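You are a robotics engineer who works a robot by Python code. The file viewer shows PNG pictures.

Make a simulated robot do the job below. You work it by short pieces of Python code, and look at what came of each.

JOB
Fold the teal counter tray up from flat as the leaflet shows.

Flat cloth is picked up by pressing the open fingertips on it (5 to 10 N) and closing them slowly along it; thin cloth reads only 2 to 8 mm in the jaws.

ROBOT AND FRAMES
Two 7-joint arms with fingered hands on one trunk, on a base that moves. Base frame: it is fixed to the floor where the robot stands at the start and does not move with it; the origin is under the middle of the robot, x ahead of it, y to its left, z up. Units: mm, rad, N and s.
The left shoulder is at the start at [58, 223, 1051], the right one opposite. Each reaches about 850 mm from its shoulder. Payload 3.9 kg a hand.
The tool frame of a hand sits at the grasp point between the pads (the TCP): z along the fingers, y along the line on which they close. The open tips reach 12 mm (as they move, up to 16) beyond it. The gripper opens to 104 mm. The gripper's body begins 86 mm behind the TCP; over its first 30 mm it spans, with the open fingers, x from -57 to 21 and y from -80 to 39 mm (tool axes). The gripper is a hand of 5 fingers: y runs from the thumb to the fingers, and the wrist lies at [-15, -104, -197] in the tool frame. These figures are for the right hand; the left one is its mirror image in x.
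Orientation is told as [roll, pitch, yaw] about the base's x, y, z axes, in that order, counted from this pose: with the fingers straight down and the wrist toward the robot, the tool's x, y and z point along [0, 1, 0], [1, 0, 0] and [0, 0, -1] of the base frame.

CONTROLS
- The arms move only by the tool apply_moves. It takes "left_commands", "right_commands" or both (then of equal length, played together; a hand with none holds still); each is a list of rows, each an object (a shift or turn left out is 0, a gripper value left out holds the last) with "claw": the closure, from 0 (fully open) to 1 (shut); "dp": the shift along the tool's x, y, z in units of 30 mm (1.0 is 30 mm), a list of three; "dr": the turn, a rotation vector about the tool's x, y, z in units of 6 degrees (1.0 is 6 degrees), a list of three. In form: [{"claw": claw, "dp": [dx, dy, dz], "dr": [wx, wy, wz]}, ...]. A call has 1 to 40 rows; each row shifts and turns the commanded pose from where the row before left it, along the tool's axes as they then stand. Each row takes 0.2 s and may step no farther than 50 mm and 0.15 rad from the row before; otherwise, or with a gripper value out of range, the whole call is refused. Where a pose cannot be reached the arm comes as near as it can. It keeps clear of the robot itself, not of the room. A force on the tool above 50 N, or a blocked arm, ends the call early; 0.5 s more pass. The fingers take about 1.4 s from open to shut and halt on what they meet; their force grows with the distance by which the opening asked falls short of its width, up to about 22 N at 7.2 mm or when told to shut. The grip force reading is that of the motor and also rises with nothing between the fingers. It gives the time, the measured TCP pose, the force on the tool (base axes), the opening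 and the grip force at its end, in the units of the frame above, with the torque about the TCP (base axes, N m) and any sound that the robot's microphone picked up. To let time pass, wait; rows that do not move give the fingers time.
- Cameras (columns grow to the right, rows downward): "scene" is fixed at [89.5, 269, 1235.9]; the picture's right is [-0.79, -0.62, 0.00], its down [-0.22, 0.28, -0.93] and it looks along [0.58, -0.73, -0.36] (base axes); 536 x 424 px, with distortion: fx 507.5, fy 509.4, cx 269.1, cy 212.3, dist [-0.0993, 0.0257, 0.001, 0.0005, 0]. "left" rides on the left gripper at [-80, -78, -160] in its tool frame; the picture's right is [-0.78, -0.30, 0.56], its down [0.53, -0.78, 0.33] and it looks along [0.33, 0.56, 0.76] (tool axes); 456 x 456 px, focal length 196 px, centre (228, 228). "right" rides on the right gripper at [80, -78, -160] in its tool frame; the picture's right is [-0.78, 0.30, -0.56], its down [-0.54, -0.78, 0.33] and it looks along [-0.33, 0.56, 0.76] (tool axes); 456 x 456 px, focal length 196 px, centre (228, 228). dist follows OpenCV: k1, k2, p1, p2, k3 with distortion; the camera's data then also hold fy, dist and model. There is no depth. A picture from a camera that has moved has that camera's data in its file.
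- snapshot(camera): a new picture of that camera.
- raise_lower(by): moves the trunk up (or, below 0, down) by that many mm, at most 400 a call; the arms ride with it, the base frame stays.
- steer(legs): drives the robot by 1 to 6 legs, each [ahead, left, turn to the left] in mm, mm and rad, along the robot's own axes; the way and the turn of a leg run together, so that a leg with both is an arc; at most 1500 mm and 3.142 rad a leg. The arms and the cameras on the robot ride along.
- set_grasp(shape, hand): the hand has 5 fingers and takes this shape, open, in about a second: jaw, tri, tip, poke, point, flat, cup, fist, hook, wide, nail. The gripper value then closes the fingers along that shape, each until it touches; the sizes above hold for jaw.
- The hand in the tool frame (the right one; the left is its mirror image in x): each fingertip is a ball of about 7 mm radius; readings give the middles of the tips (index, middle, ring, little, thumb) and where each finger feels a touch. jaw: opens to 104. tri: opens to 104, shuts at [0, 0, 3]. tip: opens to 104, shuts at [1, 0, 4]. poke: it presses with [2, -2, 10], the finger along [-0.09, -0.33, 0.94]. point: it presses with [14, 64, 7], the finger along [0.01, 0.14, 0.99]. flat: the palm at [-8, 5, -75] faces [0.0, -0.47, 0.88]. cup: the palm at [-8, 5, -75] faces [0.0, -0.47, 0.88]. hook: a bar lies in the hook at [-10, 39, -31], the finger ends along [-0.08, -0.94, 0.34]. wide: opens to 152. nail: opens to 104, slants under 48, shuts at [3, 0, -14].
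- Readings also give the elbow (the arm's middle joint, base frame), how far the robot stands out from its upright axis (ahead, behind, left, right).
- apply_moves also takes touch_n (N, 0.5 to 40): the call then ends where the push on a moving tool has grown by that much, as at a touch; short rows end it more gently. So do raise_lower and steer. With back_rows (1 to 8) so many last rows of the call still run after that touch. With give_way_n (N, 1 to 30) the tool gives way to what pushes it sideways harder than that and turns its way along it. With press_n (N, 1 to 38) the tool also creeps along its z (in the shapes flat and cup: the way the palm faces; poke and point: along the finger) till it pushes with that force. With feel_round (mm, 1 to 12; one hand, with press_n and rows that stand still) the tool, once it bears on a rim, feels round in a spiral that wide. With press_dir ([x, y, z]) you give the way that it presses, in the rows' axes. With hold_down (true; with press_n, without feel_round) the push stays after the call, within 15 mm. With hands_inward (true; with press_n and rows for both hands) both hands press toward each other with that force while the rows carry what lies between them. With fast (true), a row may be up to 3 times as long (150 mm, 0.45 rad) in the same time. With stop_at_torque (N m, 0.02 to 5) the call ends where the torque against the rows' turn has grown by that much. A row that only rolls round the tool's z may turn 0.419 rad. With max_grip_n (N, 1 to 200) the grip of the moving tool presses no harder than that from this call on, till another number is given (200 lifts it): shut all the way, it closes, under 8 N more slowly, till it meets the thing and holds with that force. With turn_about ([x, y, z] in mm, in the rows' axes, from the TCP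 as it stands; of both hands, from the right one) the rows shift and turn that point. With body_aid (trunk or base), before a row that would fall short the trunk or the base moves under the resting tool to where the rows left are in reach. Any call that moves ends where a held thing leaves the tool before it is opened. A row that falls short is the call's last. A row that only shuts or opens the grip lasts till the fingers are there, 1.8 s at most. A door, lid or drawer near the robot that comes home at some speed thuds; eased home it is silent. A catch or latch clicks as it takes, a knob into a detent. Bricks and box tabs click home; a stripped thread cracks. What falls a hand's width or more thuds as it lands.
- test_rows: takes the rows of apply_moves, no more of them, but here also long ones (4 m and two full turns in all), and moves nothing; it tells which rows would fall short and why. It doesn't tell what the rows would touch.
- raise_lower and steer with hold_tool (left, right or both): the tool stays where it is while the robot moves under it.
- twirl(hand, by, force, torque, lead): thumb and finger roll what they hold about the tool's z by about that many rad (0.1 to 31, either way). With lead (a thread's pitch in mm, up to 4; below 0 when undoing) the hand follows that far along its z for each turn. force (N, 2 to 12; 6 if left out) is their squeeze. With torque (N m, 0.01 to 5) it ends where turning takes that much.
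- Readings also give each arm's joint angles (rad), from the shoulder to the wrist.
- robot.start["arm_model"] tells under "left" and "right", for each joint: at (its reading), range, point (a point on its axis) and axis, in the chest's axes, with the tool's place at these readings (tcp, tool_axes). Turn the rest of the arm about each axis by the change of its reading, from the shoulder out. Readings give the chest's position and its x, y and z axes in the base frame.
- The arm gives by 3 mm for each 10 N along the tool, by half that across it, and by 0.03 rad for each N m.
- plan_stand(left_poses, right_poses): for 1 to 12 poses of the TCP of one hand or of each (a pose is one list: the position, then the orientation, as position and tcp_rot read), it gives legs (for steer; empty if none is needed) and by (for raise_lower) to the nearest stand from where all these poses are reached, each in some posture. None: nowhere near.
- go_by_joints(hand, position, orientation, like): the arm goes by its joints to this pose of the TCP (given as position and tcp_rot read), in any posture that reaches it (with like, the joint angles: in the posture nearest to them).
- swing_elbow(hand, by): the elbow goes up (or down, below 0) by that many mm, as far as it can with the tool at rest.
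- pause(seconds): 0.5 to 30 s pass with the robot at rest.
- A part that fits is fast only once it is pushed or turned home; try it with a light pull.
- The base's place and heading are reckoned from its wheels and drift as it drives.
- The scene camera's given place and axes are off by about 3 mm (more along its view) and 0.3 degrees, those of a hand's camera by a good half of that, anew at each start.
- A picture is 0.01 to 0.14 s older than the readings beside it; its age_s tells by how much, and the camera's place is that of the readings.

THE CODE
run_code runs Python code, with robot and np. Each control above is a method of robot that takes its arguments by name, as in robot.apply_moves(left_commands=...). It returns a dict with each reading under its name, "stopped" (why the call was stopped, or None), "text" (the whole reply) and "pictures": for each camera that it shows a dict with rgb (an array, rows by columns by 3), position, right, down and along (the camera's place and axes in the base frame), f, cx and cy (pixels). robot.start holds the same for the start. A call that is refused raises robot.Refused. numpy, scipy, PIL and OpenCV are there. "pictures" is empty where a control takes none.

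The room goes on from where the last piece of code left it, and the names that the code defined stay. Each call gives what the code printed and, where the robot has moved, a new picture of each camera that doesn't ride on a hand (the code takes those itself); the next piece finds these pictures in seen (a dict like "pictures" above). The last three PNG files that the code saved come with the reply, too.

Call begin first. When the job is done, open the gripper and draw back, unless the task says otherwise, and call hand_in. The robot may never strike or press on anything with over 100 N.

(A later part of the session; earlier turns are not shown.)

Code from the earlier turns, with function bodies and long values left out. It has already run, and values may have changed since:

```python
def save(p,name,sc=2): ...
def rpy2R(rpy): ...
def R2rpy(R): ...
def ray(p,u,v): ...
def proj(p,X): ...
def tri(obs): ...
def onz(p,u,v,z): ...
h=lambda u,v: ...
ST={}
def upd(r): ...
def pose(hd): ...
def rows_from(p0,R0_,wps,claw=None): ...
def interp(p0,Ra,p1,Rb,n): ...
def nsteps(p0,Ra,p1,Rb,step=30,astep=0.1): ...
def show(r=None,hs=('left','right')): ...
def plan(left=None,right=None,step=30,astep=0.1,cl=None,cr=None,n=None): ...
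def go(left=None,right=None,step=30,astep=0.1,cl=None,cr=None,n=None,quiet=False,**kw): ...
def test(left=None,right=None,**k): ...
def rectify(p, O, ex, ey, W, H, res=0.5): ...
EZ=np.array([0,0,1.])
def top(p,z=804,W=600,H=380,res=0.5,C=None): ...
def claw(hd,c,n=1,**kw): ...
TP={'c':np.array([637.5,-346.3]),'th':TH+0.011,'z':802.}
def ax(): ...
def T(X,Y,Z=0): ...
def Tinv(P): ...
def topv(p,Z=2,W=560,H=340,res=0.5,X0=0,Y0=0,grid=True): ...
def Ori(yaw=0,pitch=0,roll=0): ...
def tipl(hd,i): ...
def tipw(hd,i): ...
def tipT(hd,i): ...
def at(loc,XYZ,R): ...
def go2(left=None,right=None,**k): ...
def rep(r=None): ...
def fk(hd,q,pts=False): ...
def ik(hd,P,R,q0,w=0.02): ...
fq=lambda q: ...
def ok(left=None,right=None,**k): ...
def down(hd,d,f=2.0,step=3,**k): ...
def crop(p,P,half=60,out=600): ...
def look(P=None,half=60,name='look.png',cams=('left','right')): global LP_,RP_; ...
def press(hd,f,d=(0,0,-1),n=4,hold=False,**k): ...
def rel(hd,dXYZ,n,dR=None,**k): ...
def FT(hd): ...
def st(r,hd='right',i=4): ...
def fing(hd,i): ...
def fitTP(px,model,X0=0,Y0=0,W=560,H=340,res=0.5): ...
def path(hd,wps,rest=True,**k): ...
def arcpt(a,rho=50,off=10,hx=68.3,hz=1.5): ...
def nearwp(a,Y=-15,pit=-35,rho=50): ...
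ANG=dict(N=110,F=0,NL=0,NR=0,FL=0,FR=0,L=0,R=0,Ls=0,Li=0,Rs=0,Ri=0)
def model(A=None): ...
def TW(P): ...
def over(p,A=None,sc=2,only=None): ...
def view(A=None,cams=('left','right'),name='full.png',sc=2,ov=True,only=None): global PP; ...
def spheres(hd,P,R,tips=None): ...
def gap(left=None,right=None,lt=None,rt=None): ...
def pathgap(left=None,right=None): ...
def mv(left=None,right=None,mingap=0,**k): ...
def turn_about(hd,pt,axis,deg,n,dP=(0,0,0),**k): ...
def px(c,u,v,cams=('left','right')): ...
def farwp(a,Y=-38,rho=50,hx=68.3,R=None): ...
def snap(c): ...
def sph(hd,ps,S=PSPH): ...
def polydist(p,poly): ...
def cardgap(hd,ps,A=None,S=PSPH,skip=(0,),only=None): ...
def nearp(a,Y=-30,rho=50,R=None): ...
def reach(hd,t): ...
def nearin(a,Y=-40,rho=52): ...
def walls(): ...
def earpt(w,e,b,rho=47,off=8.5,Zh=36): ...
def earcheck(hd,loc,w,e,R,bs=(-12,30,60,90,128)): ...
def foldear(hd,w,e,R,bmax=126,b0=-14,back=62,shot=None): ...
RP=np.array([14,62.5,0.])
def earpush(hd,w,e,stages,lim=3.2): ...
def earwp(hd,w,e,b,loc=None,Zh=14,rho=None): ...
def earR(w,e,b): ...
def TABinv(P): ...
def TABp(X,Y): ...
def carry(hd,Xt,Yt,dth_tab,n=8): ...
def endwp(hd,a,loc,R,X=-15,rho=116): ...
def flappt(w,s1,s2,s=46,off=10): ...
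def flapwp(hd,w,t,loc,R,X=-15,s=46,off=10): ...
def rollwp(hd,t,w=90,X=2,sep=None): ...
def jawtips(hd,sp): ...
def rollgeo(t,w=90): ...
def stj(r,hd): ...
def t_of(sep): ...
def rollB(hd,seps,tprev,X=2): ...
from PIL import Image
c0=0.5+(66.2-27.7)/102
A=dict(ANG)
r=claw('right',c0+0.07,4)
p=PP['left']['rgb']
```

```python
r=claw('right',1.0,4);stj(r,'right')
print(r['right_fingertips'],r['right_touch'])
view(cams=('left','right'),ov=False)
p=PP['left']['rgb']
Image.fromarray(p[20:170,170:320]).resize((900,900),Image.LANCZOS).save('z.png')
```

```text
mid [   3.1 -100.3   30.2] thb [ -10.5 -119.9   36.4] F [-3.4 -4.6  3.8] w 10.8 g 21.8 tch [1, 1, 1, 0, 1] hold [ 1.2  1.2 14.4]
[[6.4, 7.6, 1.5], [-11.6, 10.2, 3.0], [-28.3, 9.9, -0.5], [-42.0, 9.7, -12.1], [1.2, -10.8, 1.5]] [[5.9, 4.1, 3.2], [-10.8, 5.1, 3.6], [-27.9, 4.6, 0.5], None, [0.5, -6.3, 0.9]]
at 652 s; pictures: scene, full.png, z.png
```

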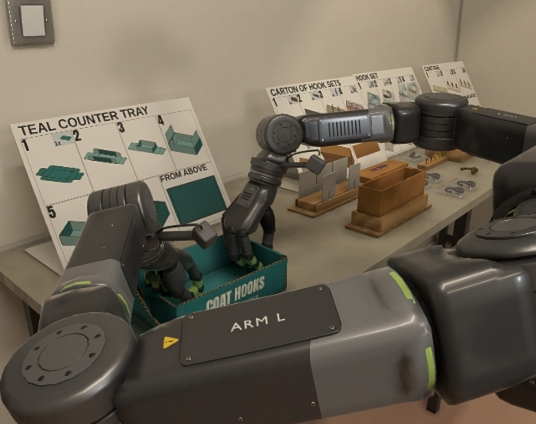

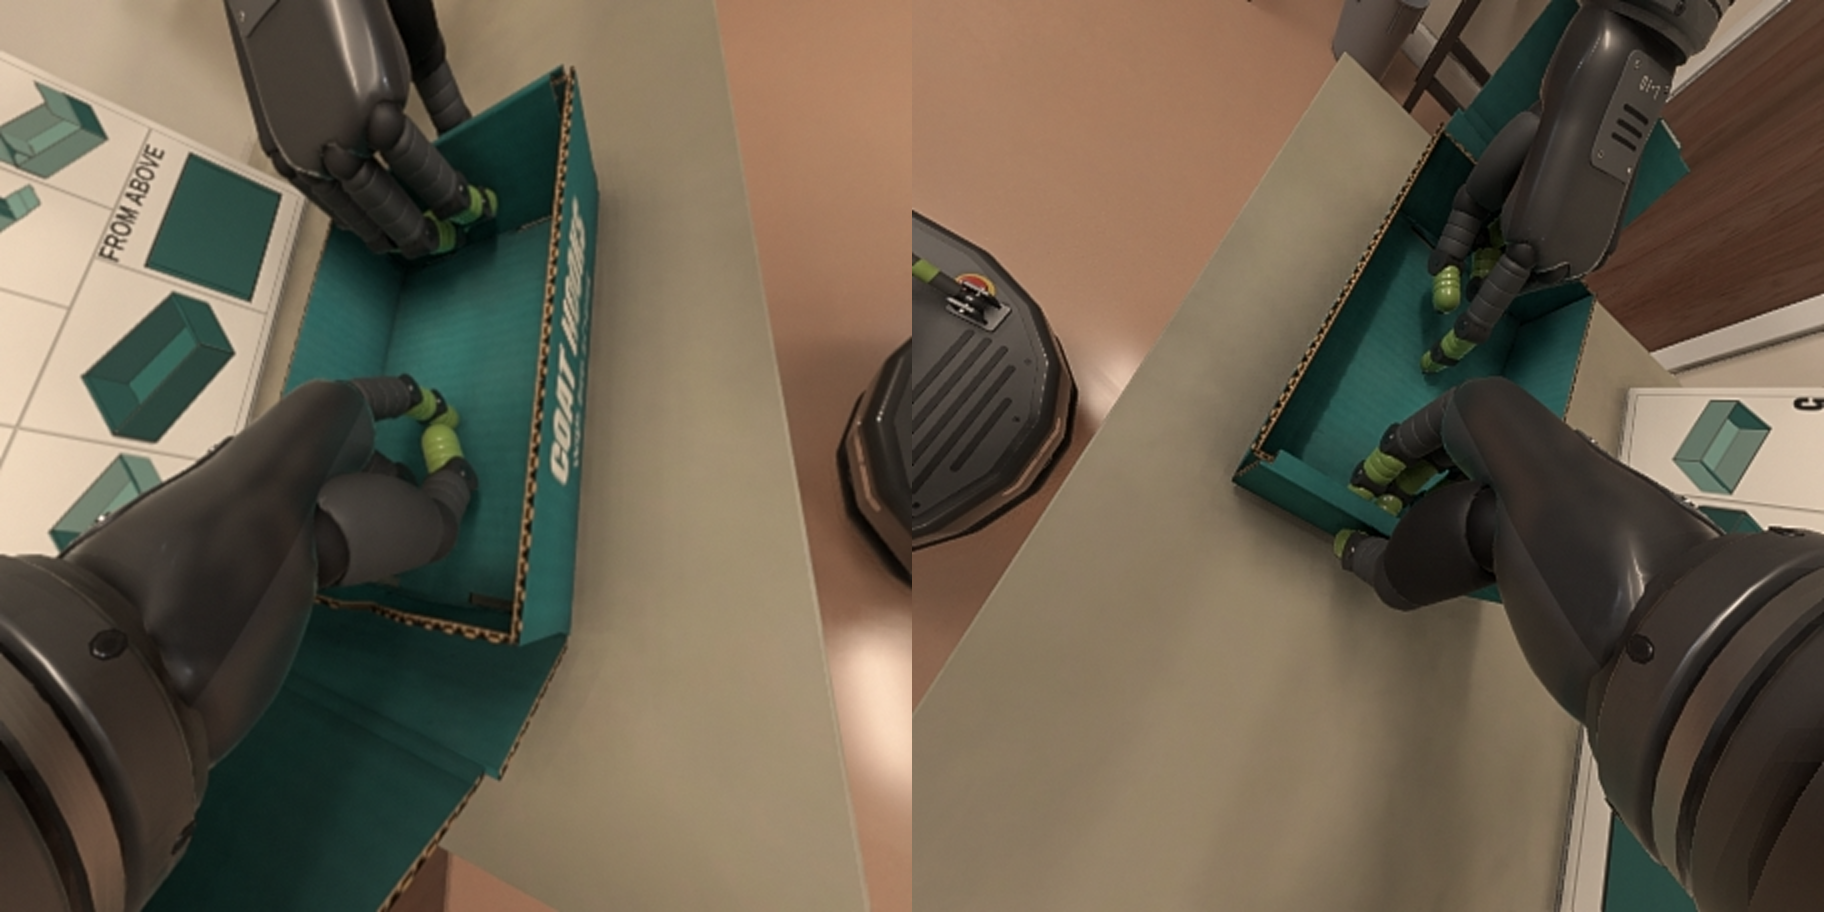

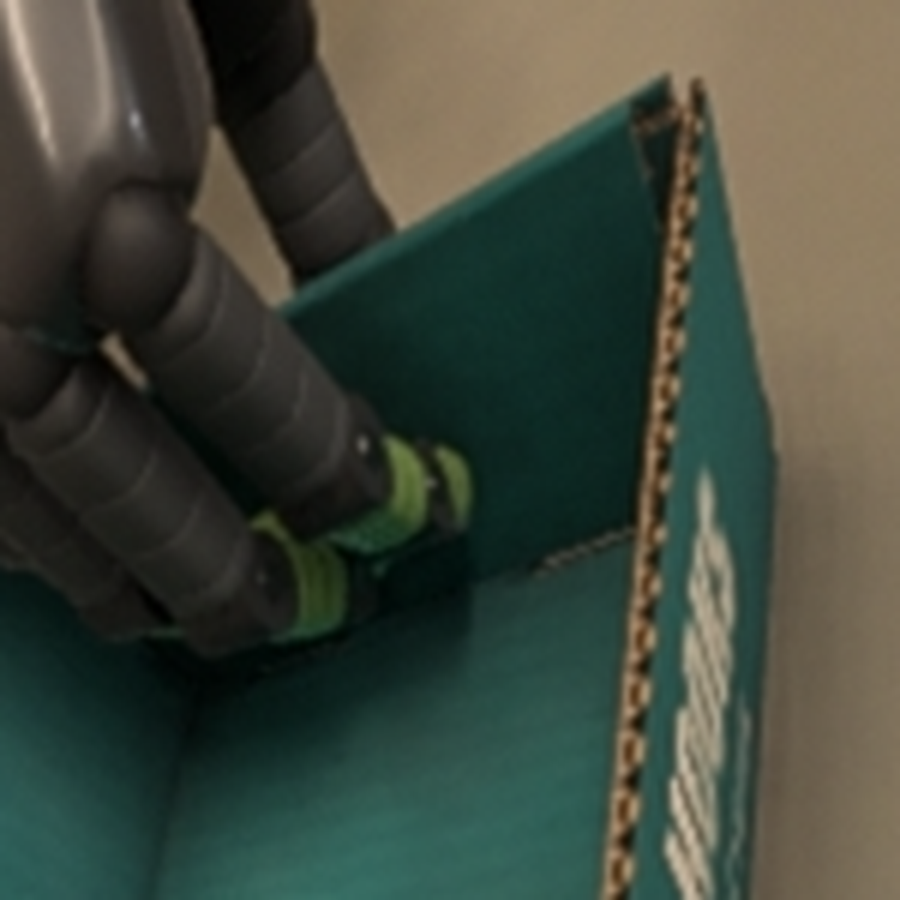

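```python
for c in (0.92,0.88,0.84,0.80):
    r=claw('right',c,3);stj(r,'right')
view(cams=('left','right'),ov=False)
p=PP['left']['rgb']
Image.fromarray(p[20:170,170:320]).resize((900,900),Image.LANCZOS).save('z.png')
```

```text
mid [   2.2 -100.2   31. ] thb [ -10.7 -120.1   36.5] F [-2.6 -2.9  2.3] w 12.5 g 14.0 tch [1, 1, 1, 0, 1] hold [-0.5  1.4 13.7]
mid [  3.4 -99.6  30.6] thb [  -8.5 -121.5   36.6] F [-0.9 -1.4  0.1] w 12.9 g 0.2 tch [1, 0, 0, 0, 1] hold [-0.8  1.4 14.4]
mid [  3.9 -98.   29.5] thb [  -8.4 -122.    36.3] F [-0.4 -1.5 -1.2] w 15.8 g 0.0 tch [0, 0, 0, 0, 1] hold [-0.9  0.7 14.6]
mid [  3.5 -95.4  29. ] thb [  -7.5 -122.5   37.8] F [ 0.6 -1.1 -0.9] w 19.8 g 0.0 tch [0, 0, 0, 0, 1] hold [ 0.1  1.4 14.5]
at 657 s; pictures: scene, full.png, z.png
```

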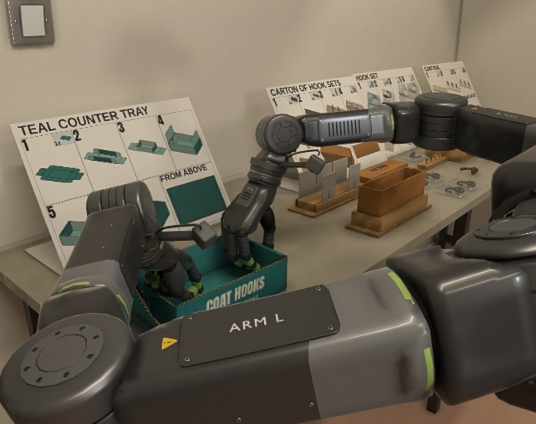

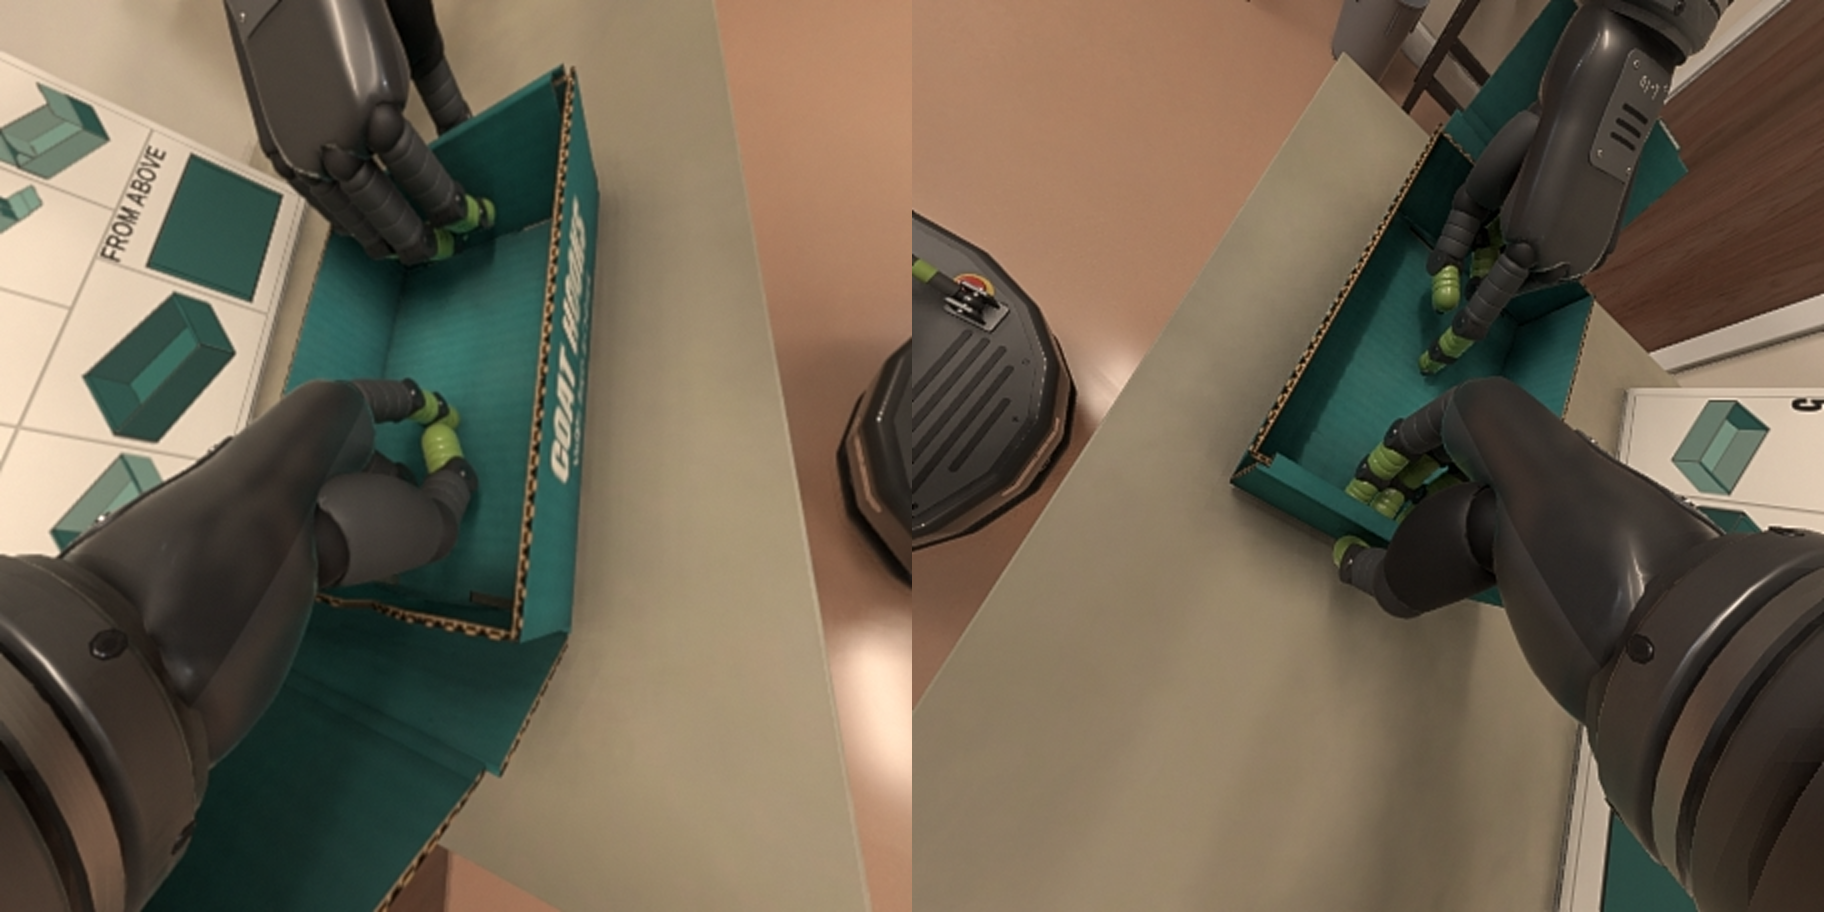

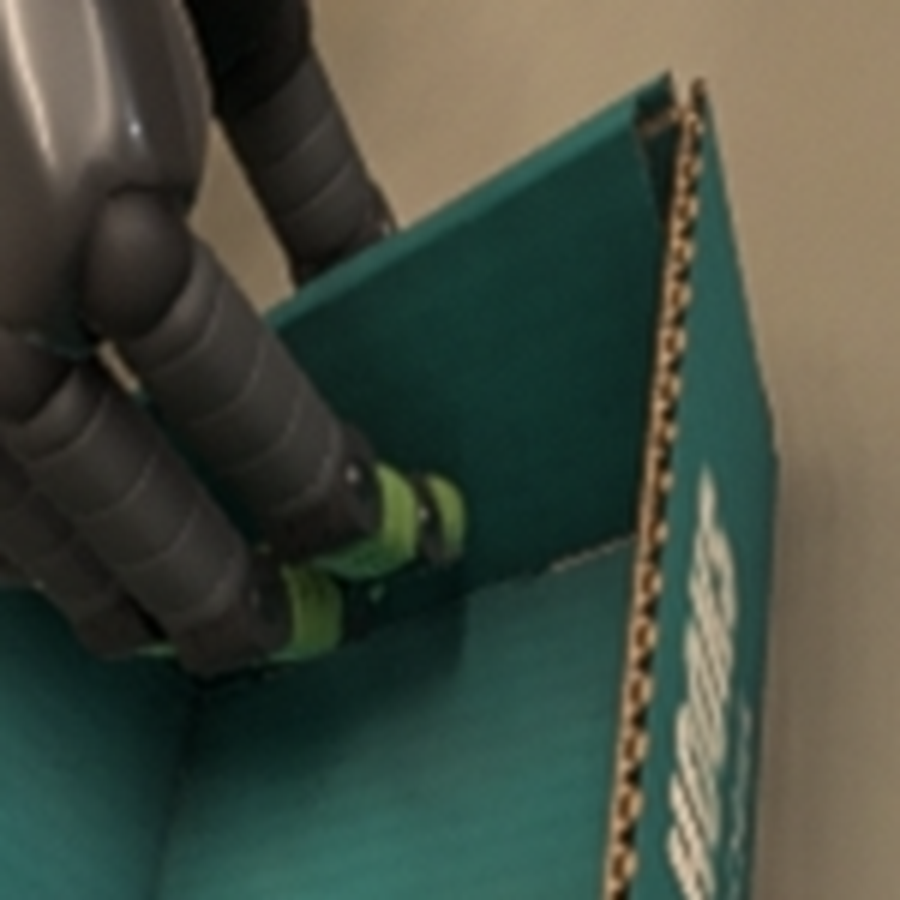

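```python
for c in (0.72,0.62):
    r=claw('right',c,3);stj(r,'right')
view(cams=('left','right'),ov=False)
p=PP['left']['rgb']
Image.fromarray(p[20:170,170:320]).resize((900,900),Image.LANCZOS).save('z.png')
```

```text
mid [  4.5 -86.7  26.7] thb [  -8.7 -129.9   38. ] F [ 0.1 -0.1 -0.7] w 30.2 g 0.0 tch None hold [-1.2  1.3 13.6]
mid [  5.3 -84.3  25.6] thb [  -8.8 -135.2   38.7] F [-0.1  0.9  0.2] w 39.7 g 0.1 tch None hold [-0.9  0.8 13.4]
at 659 s; pictures: scene, full.png, z.png
```

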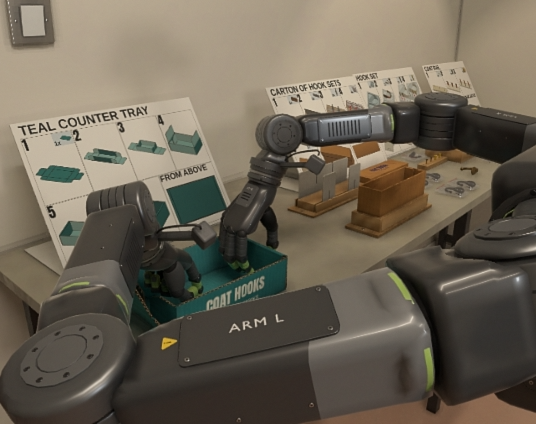

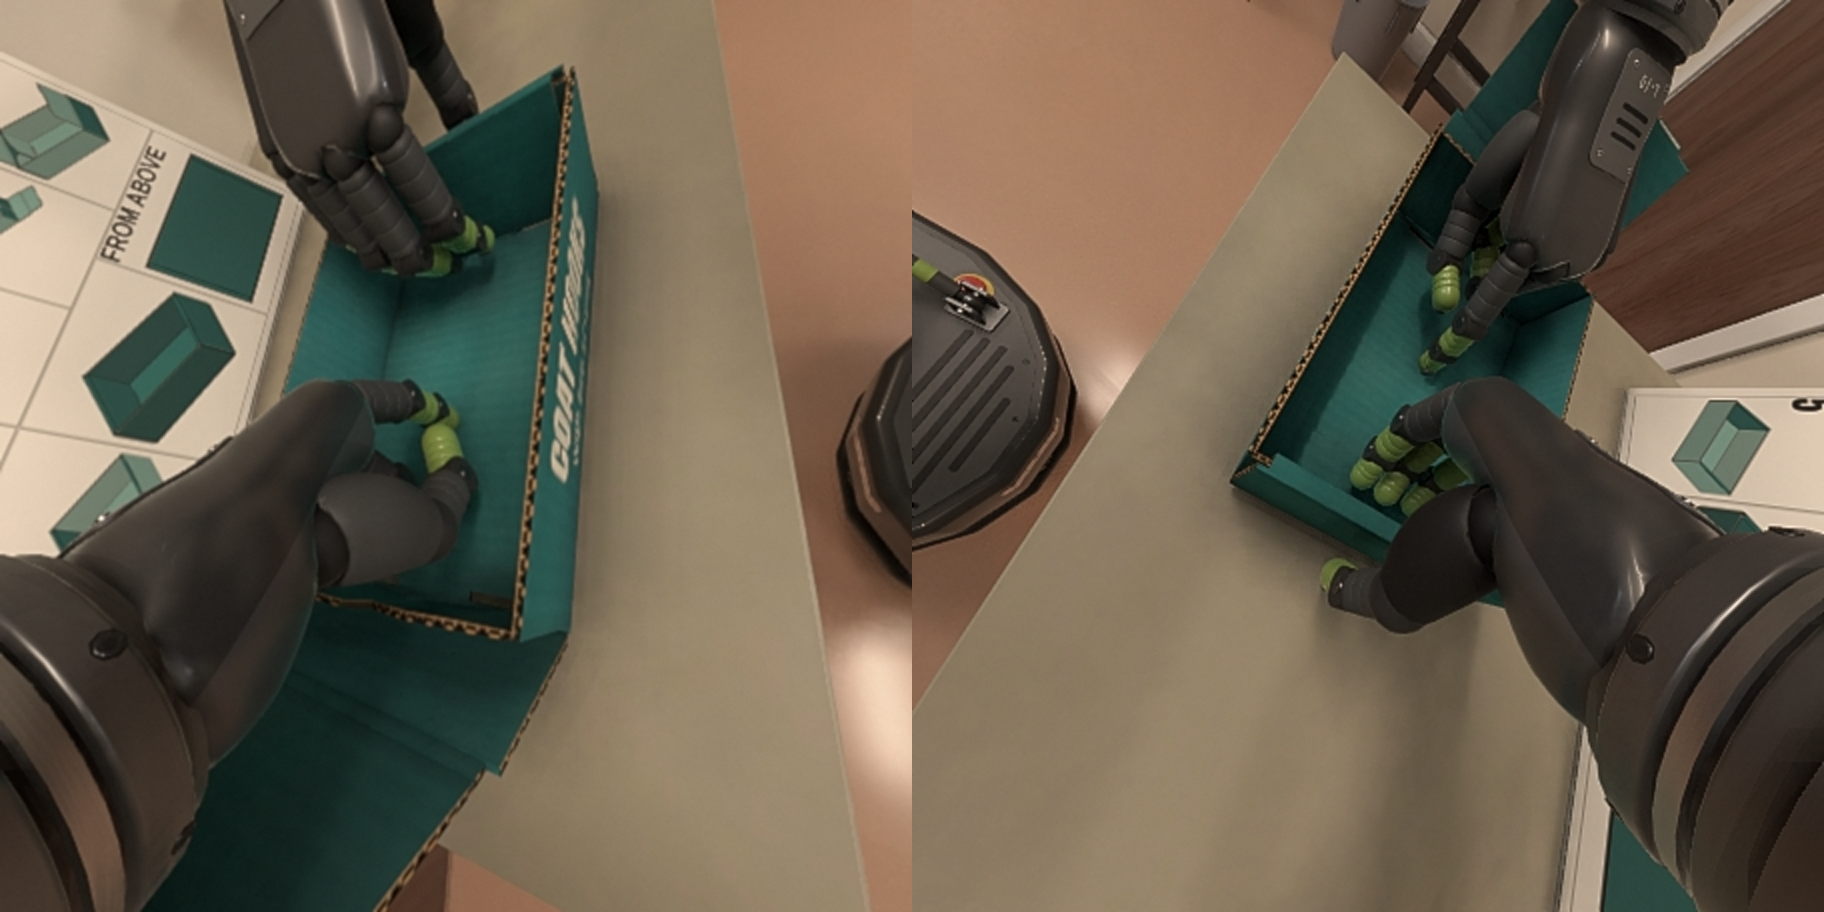

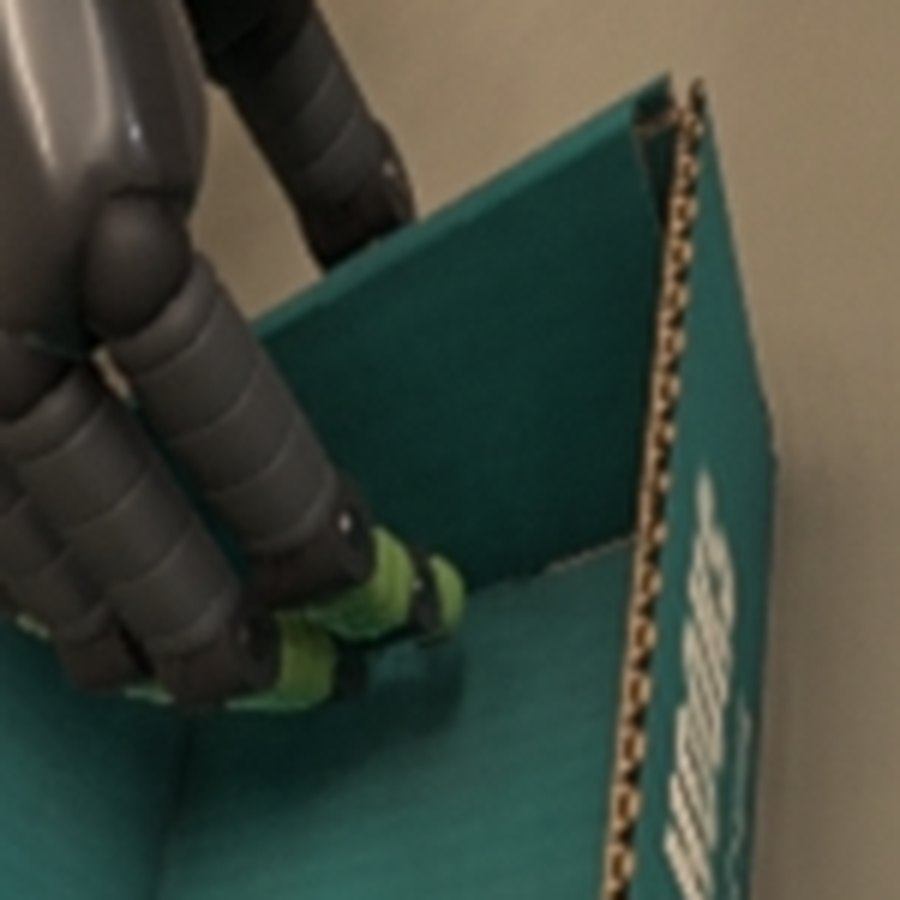

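```python
r=rel('right',(0,0,85),8,rest=1);stj(r,'right')
A=dict(ANG);A.update(R=90,Rs=90,Ri=90)
view(A,cams=('left','right'),ov=False)
p=PP['left']['rgb']
Image.fromarray(p[20:170,170:320]).resize((900,900),Image.LANCZOS).save('z.png')
```

```text
mid [  5.3 -85.6 109.6] thb [  -8.8 -136.4  122.7] F [ 0.5 -0.3  0. ] w 39.7 g 0.1 tch None hold [-0.4  0.9 13.9]
at 662 s; pictures: scene, full.png, z.png
```

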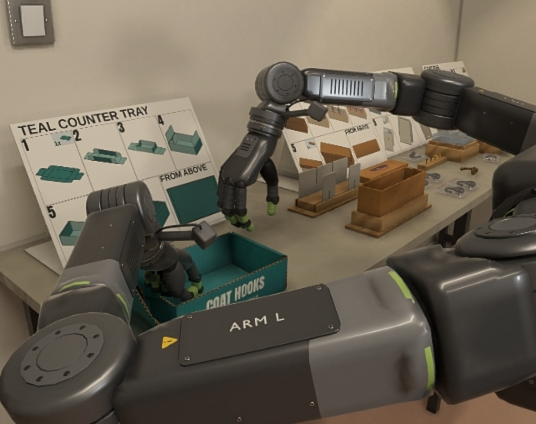

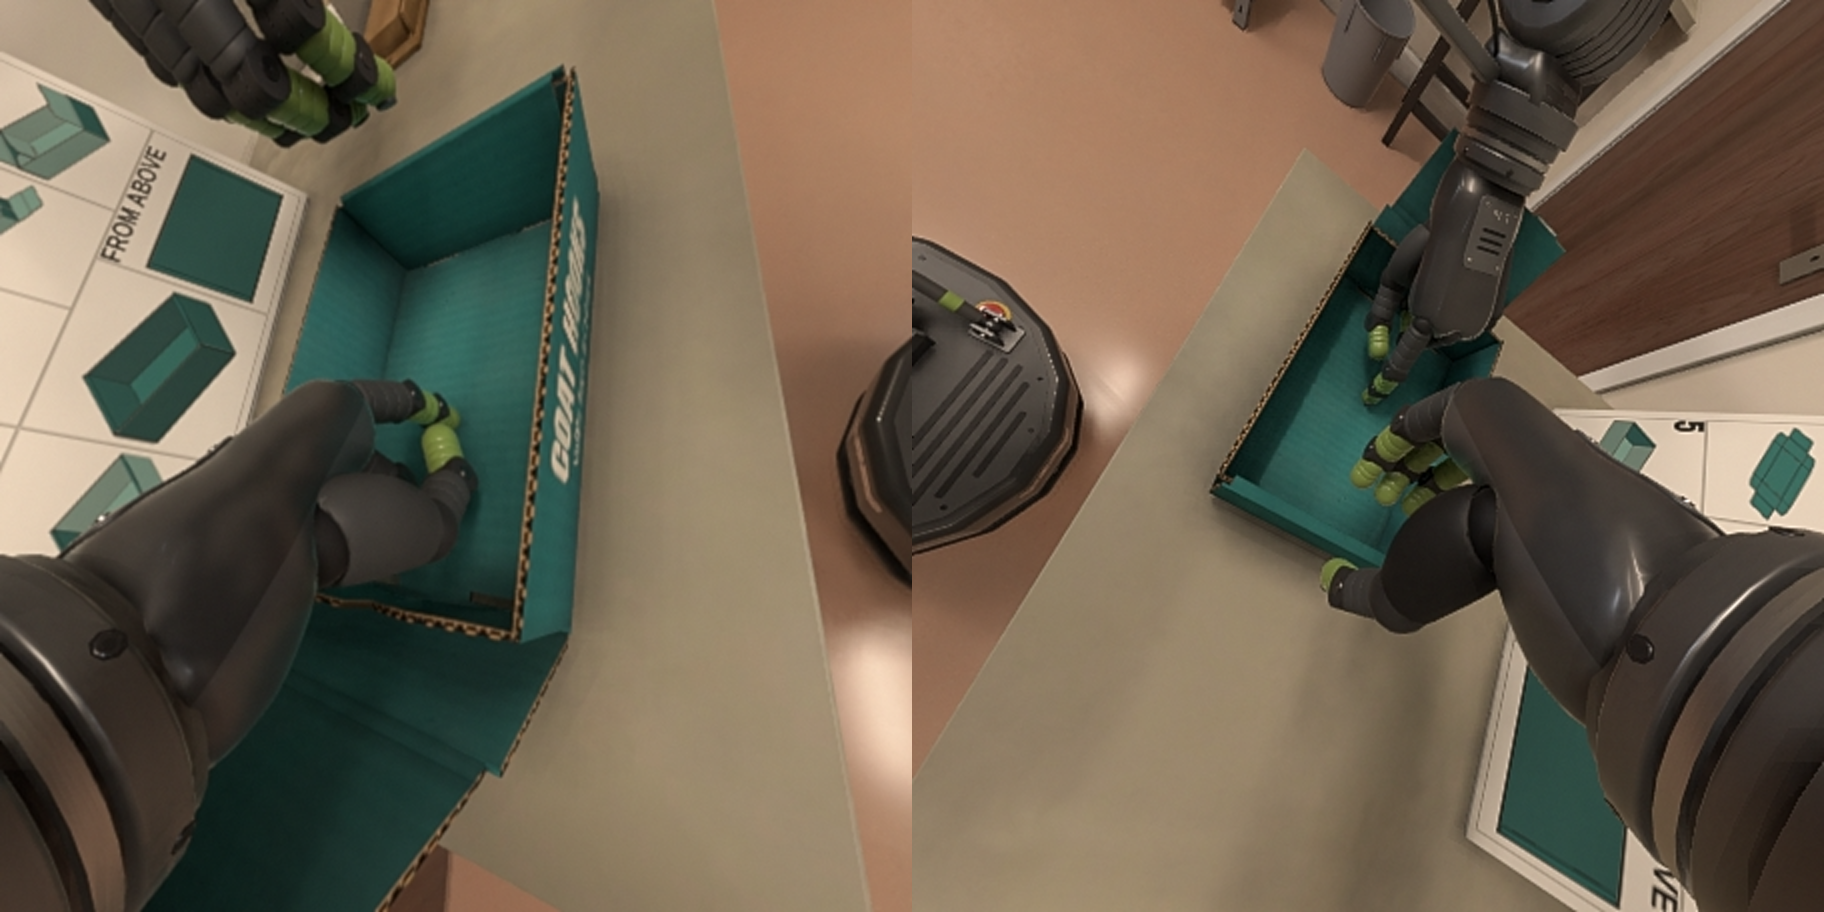

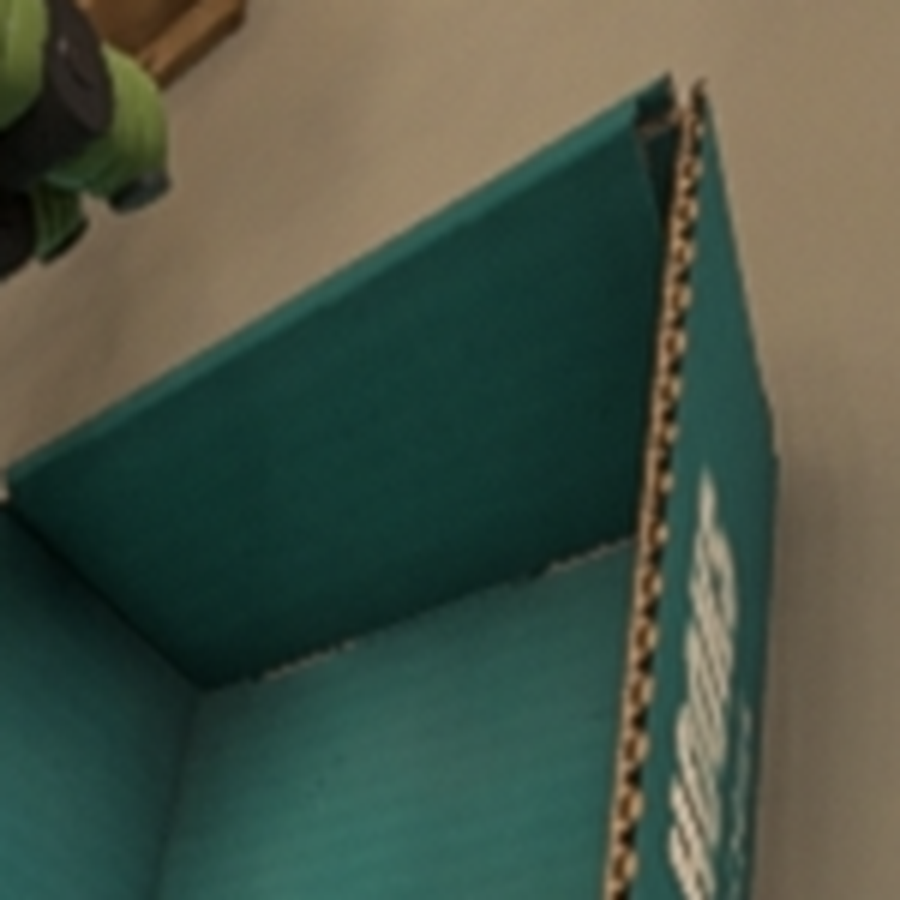

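```python
ANG.update(R=89,Rs=90,Ri=89)
r=rel('right',(0,-30,20),3,rest=1);stj(r,'right')
r=rel('left',(0,0,30),5,rest=1);st(r,'left',0)
P,R=pose('left');print(cardgap('left',(P,R)),cardgap('left',(P+EZ*50,R)),cardgap('left',(P+EZ*110,R)),gap((P+EZ*110,R)))
r=rel('left',(0,0,100),6,rest=1);st(r,'left',0)
print(TP)
view(ANG,cams=('left','right'))
```

```text
mid [   5.2 -115.2  131. ] thb [  -8.8 -166.1  143.9] F [-0.   0.3 -0.2] w 39.7 g 0.1 tch None hold [-0.9  2.  14.5]
left tip [ 3.6 18.3 26.6] loc [-13.6  61.6   0.3] F [ 0.4 -0.9 -1.1] touch None
(24.3, 15, 'FL') (53.8, 5, 'N') (94.5, 15, 'Li') (np.float64(60.0), 0, 1)
left tip [  4.6  16.4 127.3] loc [-13.6  61.6   0.3] F [-0.1 -0.   0.7] touch None
{'c': array([ 620.3, -248. ]), 'th': np.float64(-0.13731009164146782), 'z': 800.0}
at 667 s; pictures: scene, full.png
```

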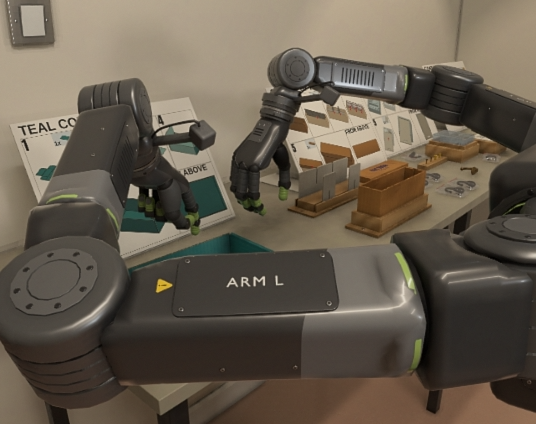

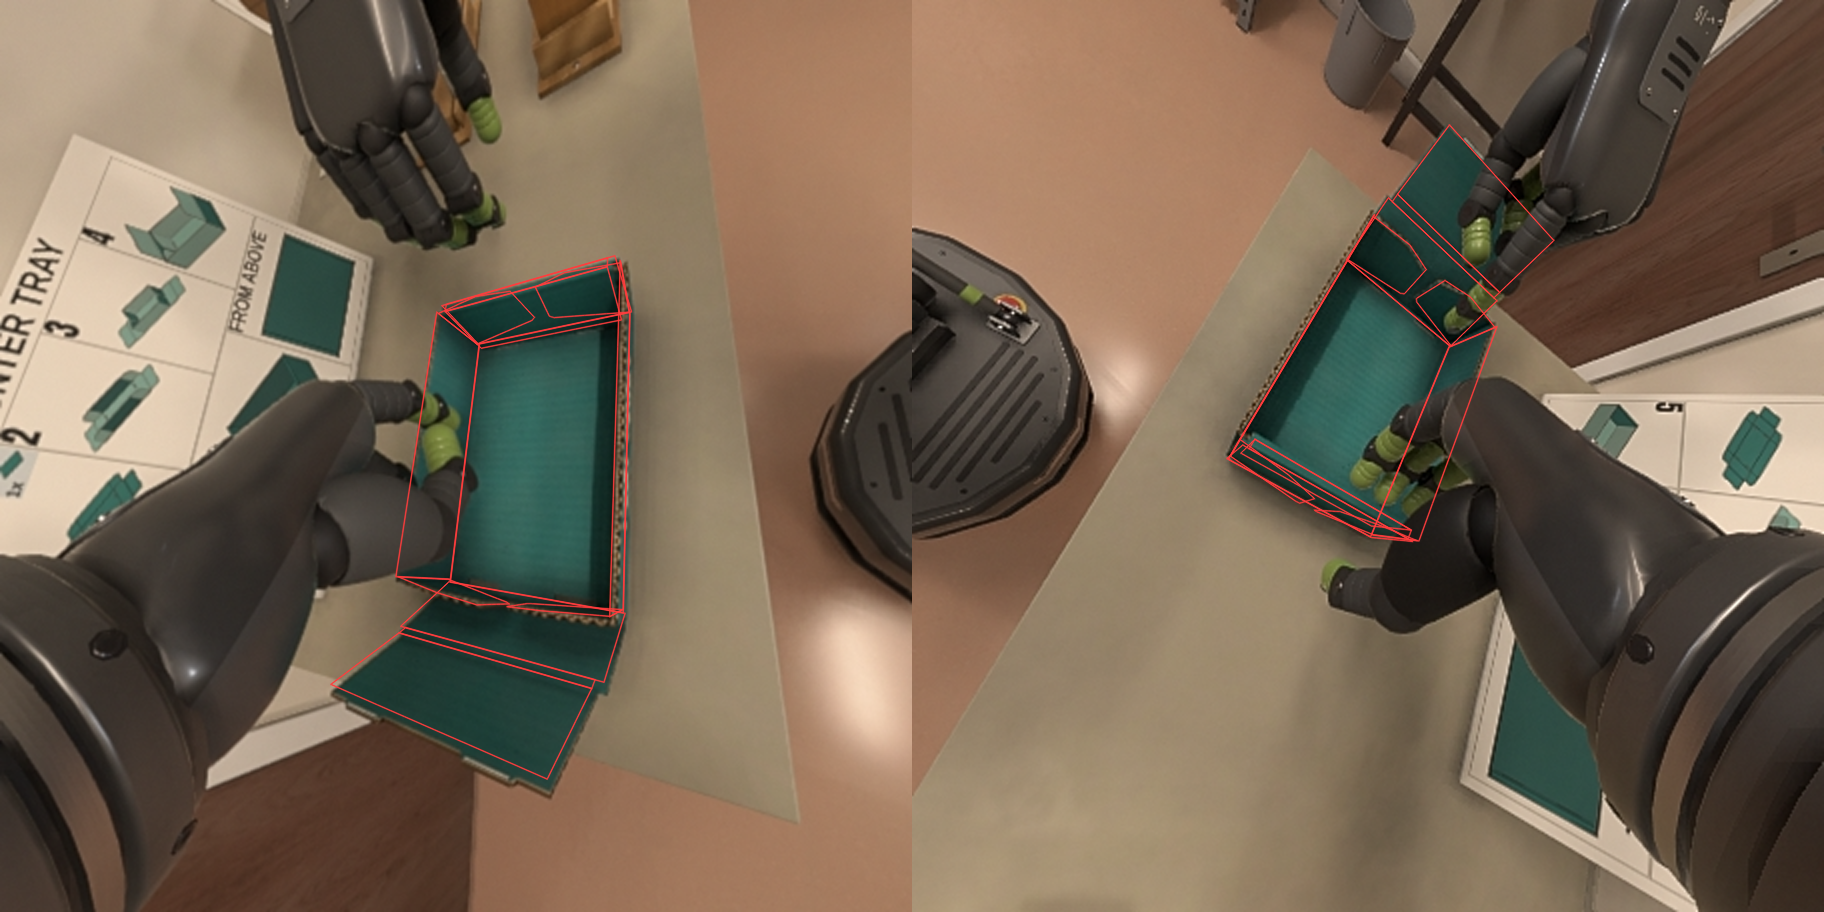

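```python
P,R,c=rollwp('left',10,48)
print('start',Tinv(P),c,rollgeo(10,48))
ex,ey=ax()
up=(P+EZ*60+ey*10,R)
print(reach('left',up),reach('left',(P,R)))
hold=at(RP,(2,-18,9),Ori(58,5))
print(reach('right',hold),cardgap('right',hold))
for tt,w in [(10,48),(15,70),(20,90),(45,90),(70,90),(90,90),(120,90),(150,90),(176,90)]:
    Pp,Rr,cc=rollwp('left',tt,w);print(tt,w,Tinv(Pp),round(cc,2),reach('left',(Pp,Rr)))
print(ST['left_fingertips'])
```

```text
start [-10.1 221.2  77.8] 0.5 (array([190.3,  89.3]), 66.2, np.float64(-27.0))
([1.46, 0.82, -0.77, 0.79, 2.17, -1.86, -1.42], np.float64(0.001)) ([1.33, 0.82, -0.78, 0.82, 2.17, -1.78, -1.51], np.float64(0.001))
([1.69, 0.37, -1.61, 1.59, 1.36, -0.98, 0.31], np.float64(0.001)) (5.3, 15, 'Ri')
10 48 [-10.1 221.2  77.8] 0.5 ([1.33, 0.82, -0.78, 0.82, 2.17, -1.78, -1.51], np.float64(0.001))
15 70 [-10.1 178.4 102. ] 0.5 ([1.32, 0.83, -0.77, 1.01, 2.19, -1.68, -1.36], np.float64(0.0))
20 90 [-10.1 133.7 106.7] 0.5 ([1.29, 0.82, -0.77, 1.15, 2.19, -1.58, -1.27], np.float64(0.0))
45 90 [-10.1 113.7  98.8] 0.5 ([1.27, 0.8, -0.79, 1.2, 2.18, -1.53, -1.24], np.float64(0.0))
70 90 [-10.1  99.2  84.5] 0.5 ([1.27, 0.8, -0.82, 1.25, 2.14, -1.48, -1.22], np.float64(0.0))
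90 90 [-10.1  93.   69.6] 0.5 ([1.26, 0.79, -0.85, 1.27, 2.11, -1.45, -1.22], np.float64(0.0))
120 90 [-10.   93.2  55. ] 0.59 ([1.4, 0.78, -1.03, 1.34, 1.93, -1.45, -1.09], np.float64(0.0))
150 90 [-9.7 99.1 42.4] 0.72 ([1.49, 0.75, -1.16, 1.38, 1.79, -1.48, -1.0], np.float64(0.0))
176 90 [ -9.4 106.9  34.9] 0.87 ([1.52, 0.73, -1.22, 1.39, 1.72, -1.5, -0.97], np.float64(0.0))
[[-13.6, 61.6, 0.3], [9.4, -6.6, -56.5], [25.3, -10.1, -62.7], [37.3, -9.9, -66.7], [-18.2, 31.3, -26.9]]
at 667 s; pictures: none, as the robot has not moved
```

```python
P0,R0=pose('left')
print(Tinv(P0))
r=rel('left',(0,0,50),3)
P,R,c=rollwp('left',10,48)
hi=(P+EZ*105+ey*10,R)
print(reach('left',hi))
r=mv(left=hi,step=30)
r=upd(robot.set_grasp(shape='jaw',hand='left'))
r=claw('left',0.5,2,max_grip_n=200);stj(r,'left')
r=upd(robot.set_grasp(shape='point',hand='right'));st(r,'right',0)
view(ANG,cams=('left','right'))
```

```text
[-16.5  75.6 132.9]
([2.15, 0.55, -2.37, 0.56, 2.86, -2.01, -2.8], np.float64(0.414))
far off 170.3185176350342 t: 669.9
left_position: [508.4, -49.1, 980.1]
left_tcp_rot: [0.52, -0.103, -1.688]
left_ft_force: [-0.4, -0.5, 0.6]
left_ft_torque: [-0.03, 0.03, -0.04]
left_grip_width: 96.0
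left_finger_force: 0.1
left_shape: point
left_fingertips: [[-13.6, 61.6, 0.3], [9.4, -6.6, -56.5], [25.3, -10.1, -62.7], [37.
mid [-155.9  156.1  164.2] thb [-111.4  198.5  193.2] F [ 0.6 -0.  -1.2] w 51.2 g 0.0 tch None hold [-0.9 -0.4 -0.1]
right tip [  45.6 -104.   125.4] loc [14.2 63.   0.6] F [-0.  -0.5  0.2] touch None
at 674 s; pictures: scene, full.png
```

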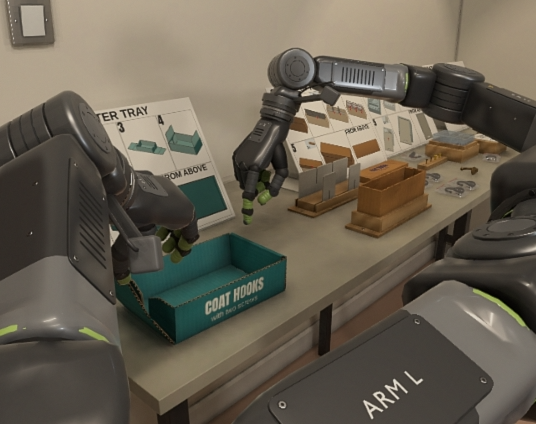

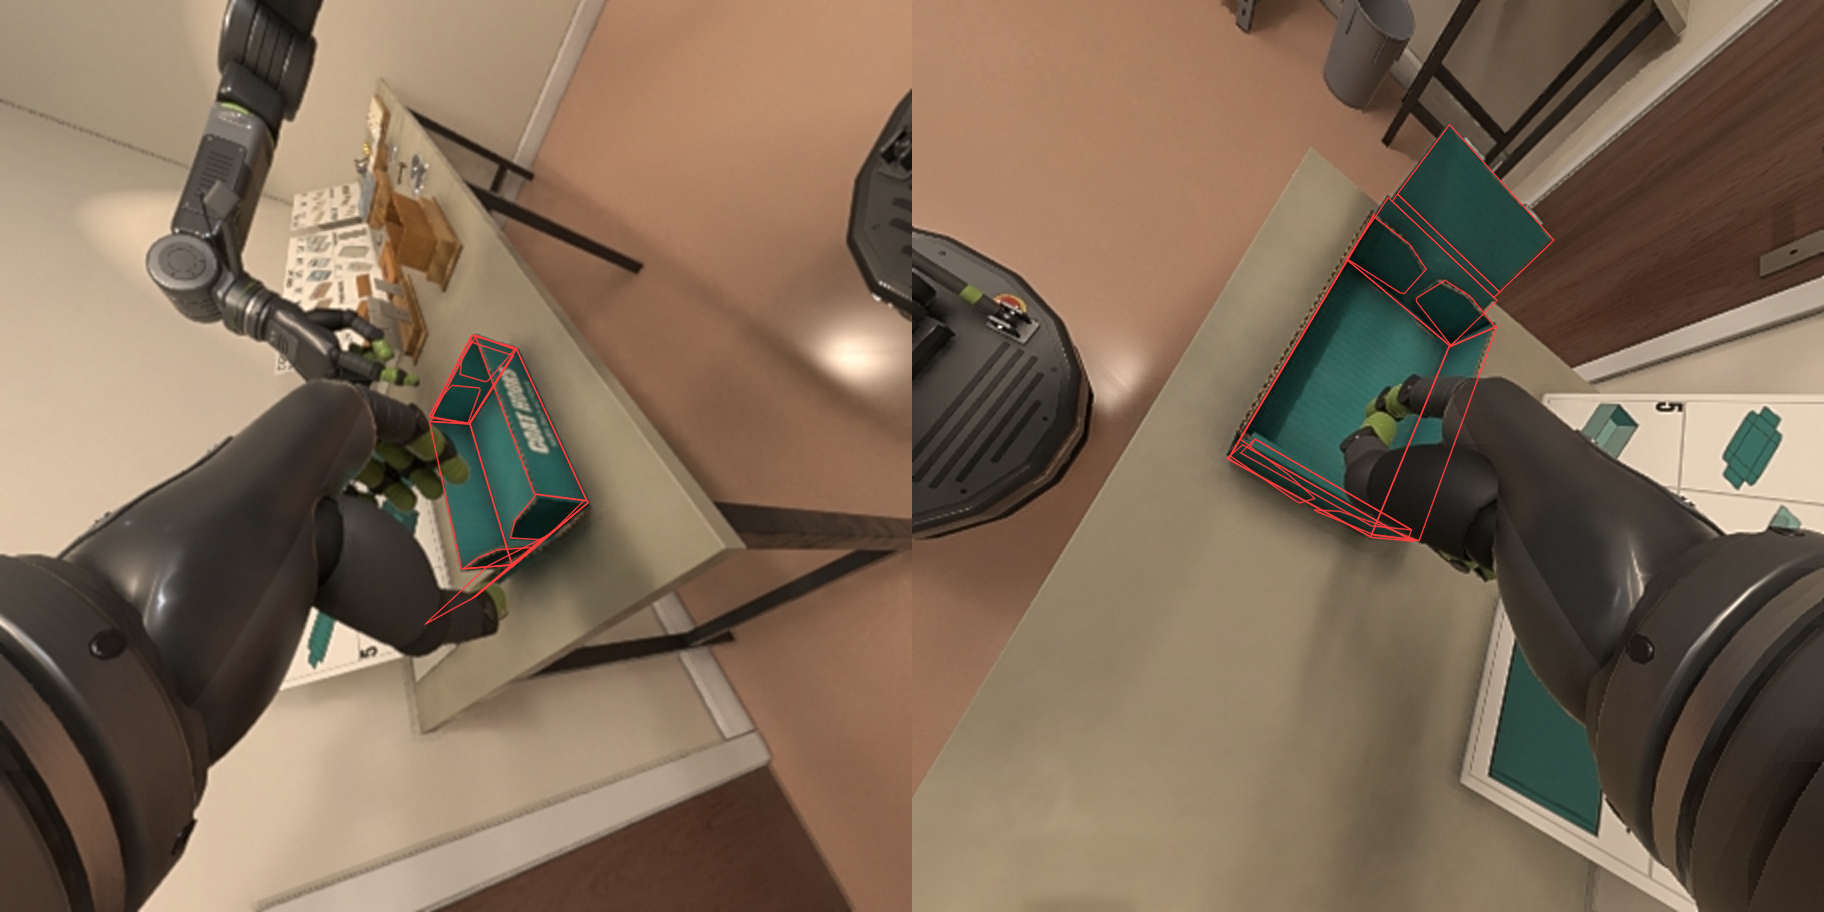

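```python
print(ST['left_joint angles'],ST['left_elbow'],Tinv(pose('left')[0]),ST['left_tcp_rot'])
print([j['range'] for j in robot.start['arm_model']['left']['joints']] if 'joints' in robot.start['arm_model']['left'] else robot.start['arm_model']['left'])
print(ST['chest position'],ST.get('trunk travel left (down, up)'))
```

```text
[1.4, 1.546, -0.897, 2.042, 2.194, -1.11, -1.281] [189.5, 227.2, 1056.7] [-137.8  181.7  180. ] [0.517, -0.102, -1.688]
{'at': [2.08096, 0.12305, -1.32383, 1.56224, -1.87937, 1.76662, -1.76976], 'range': [[-1.15192, 2.96706], [-0.40143, 2.56563], [-2.56563, 2.56563], [0.03491, 2.51327], [-2.86234, 2.86234], [-2.00713, 2.00713], [-3.00197, 3.00197]], 'point': [[39.4, 155.6, 0.2], [39.4, 225.2, 0.1], [124.5, 237.3, 47.7], [322.8, 246.4, 164.4], [339.3, 156.0, 200.9], [337.5, -41.5, 258.0], [377.5, -41.6, 220.2]], 'axis': [[-0.0003, -1.0, 0.002], [-0.4888, 0.0019, 0.8724], [-0.8659, -0.1234, -0.4848], [0.5, -0.2444, -0.8308], [0.0085, 0.9607, -0.2775], [0.6732, 0.1997, 0.712], [-0.7269, 0.0024, 0.6867]], 'slides': [False, False, False, False, False, False, False], 'tcp': [473.5, -57.1, 81.0], 'tool_axes': [[0.0003, 1.0, -0.0031], [0.9859, 0.0002, 0.1673], [0.1673, -0.0031, -0.9859]]}
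[77.4, -314.9, 1057.6] [-176.0, 215.0]
at 674 s; pictures: none, as the robot has not moved
```

```python
P,R,c=rollwp('left',10,48)
up=(P+EZ*60+ey*10,R)
print(robot.test_rows(**plan(up,None,20,0.08))['text'])
P0,R0=pose('left');q=np.array(ST['left_joint angles'])
for Pp,Rr in [w[:2] for w in interp(P0,R0,up[0],up[1],8)]:
    q,e=ik('left',Pp,Rr,q);print(Tinv(Pp),fq(q),round(e,3))
```

```text
every row is in reach
left fingertips at the last pose, as now bent (base frame): [[578.0, 29.0, 886.0], [592.0, 31.0, 895.0], [604.0, 34.0, 906.0], [611.0, 43.0, 923.0], [603.0, 79.0, 848.0]]
[-117.3  187.1  175.6] [1.66, 1.12, -1.0, 1.79, 1.99, -1.87, -2.0] 0.0
[-96.8 192.5 171.2] [1.65, 1.06, -1.02, 1.64, 2.01, -1.92, -2.07] 0.0
[-76.2 198.  166.8] [1.66, 0.98, -1.03, 1.47, 2.01, -1.97, -2.15] 0.0
[-55.7 203.4 162.4] [1.71, 0.92, -1.12, 1.29, 2.04, -2.01, -2.24] 0.0
[-35.2 208.8 157.9] [1.83, 0.85, -1.36, 1.07, 2.15, -2.01, -2.39] 0.0
[-14.7 214.2 153.5] [2.0, 0.72, -1.79, 0.8, 2.39, -2.01, -2.6] 0.001
[  5.9 219.7 149.1] [2.1, 0.54, -2.42, 0.57, 2.86, -2.01, -2.86] 0.11
[ 26.4 225.1 144.7] [2.05, 0.52, -2.38, 0.51, 2.86, -2.01, -2.86] 0.334
at 674 s; pictures: scene
```

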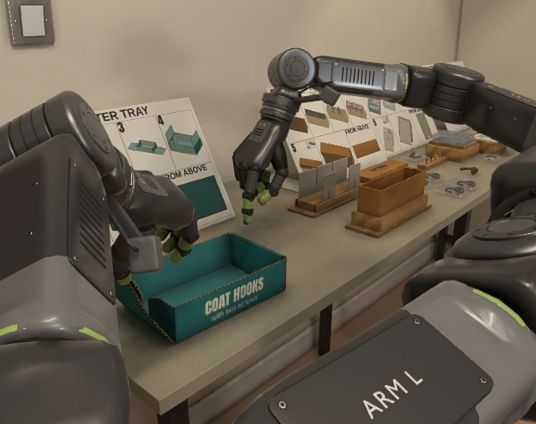

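```python
import types
g=globals()
names=set()
for k,v in list(g.items()):
    if isinstance(v,types.FunctionType) and v.__globals__ is g:
        def rec(co):
            s=set(co.co_names)
            for c_ in co.co_consts:
                if isinstance(c_,types.CodeType): s|=rec(c_)
            return s
        for n_ in rec(v.__code__):
            if n_ in g and not callable(g[n_]) and not isinstance(g[n_],types.ModuleType): names.add(n_)
print(sorted(names))
```

```text
['AM', 'ANG', 'C0', 'CAMR', 'DZ', 'EX', 'EY', 'EZ', 'HZ', 'PP', 'R0', 'RH', 'RI', 'RN2', 'RP', 'RT', 'SP', 'ST', 'TAB', 'TP', 'TT', 'Z', 'robot', 'x']
at 674 s; pictures: none, as the robot has not moved
```

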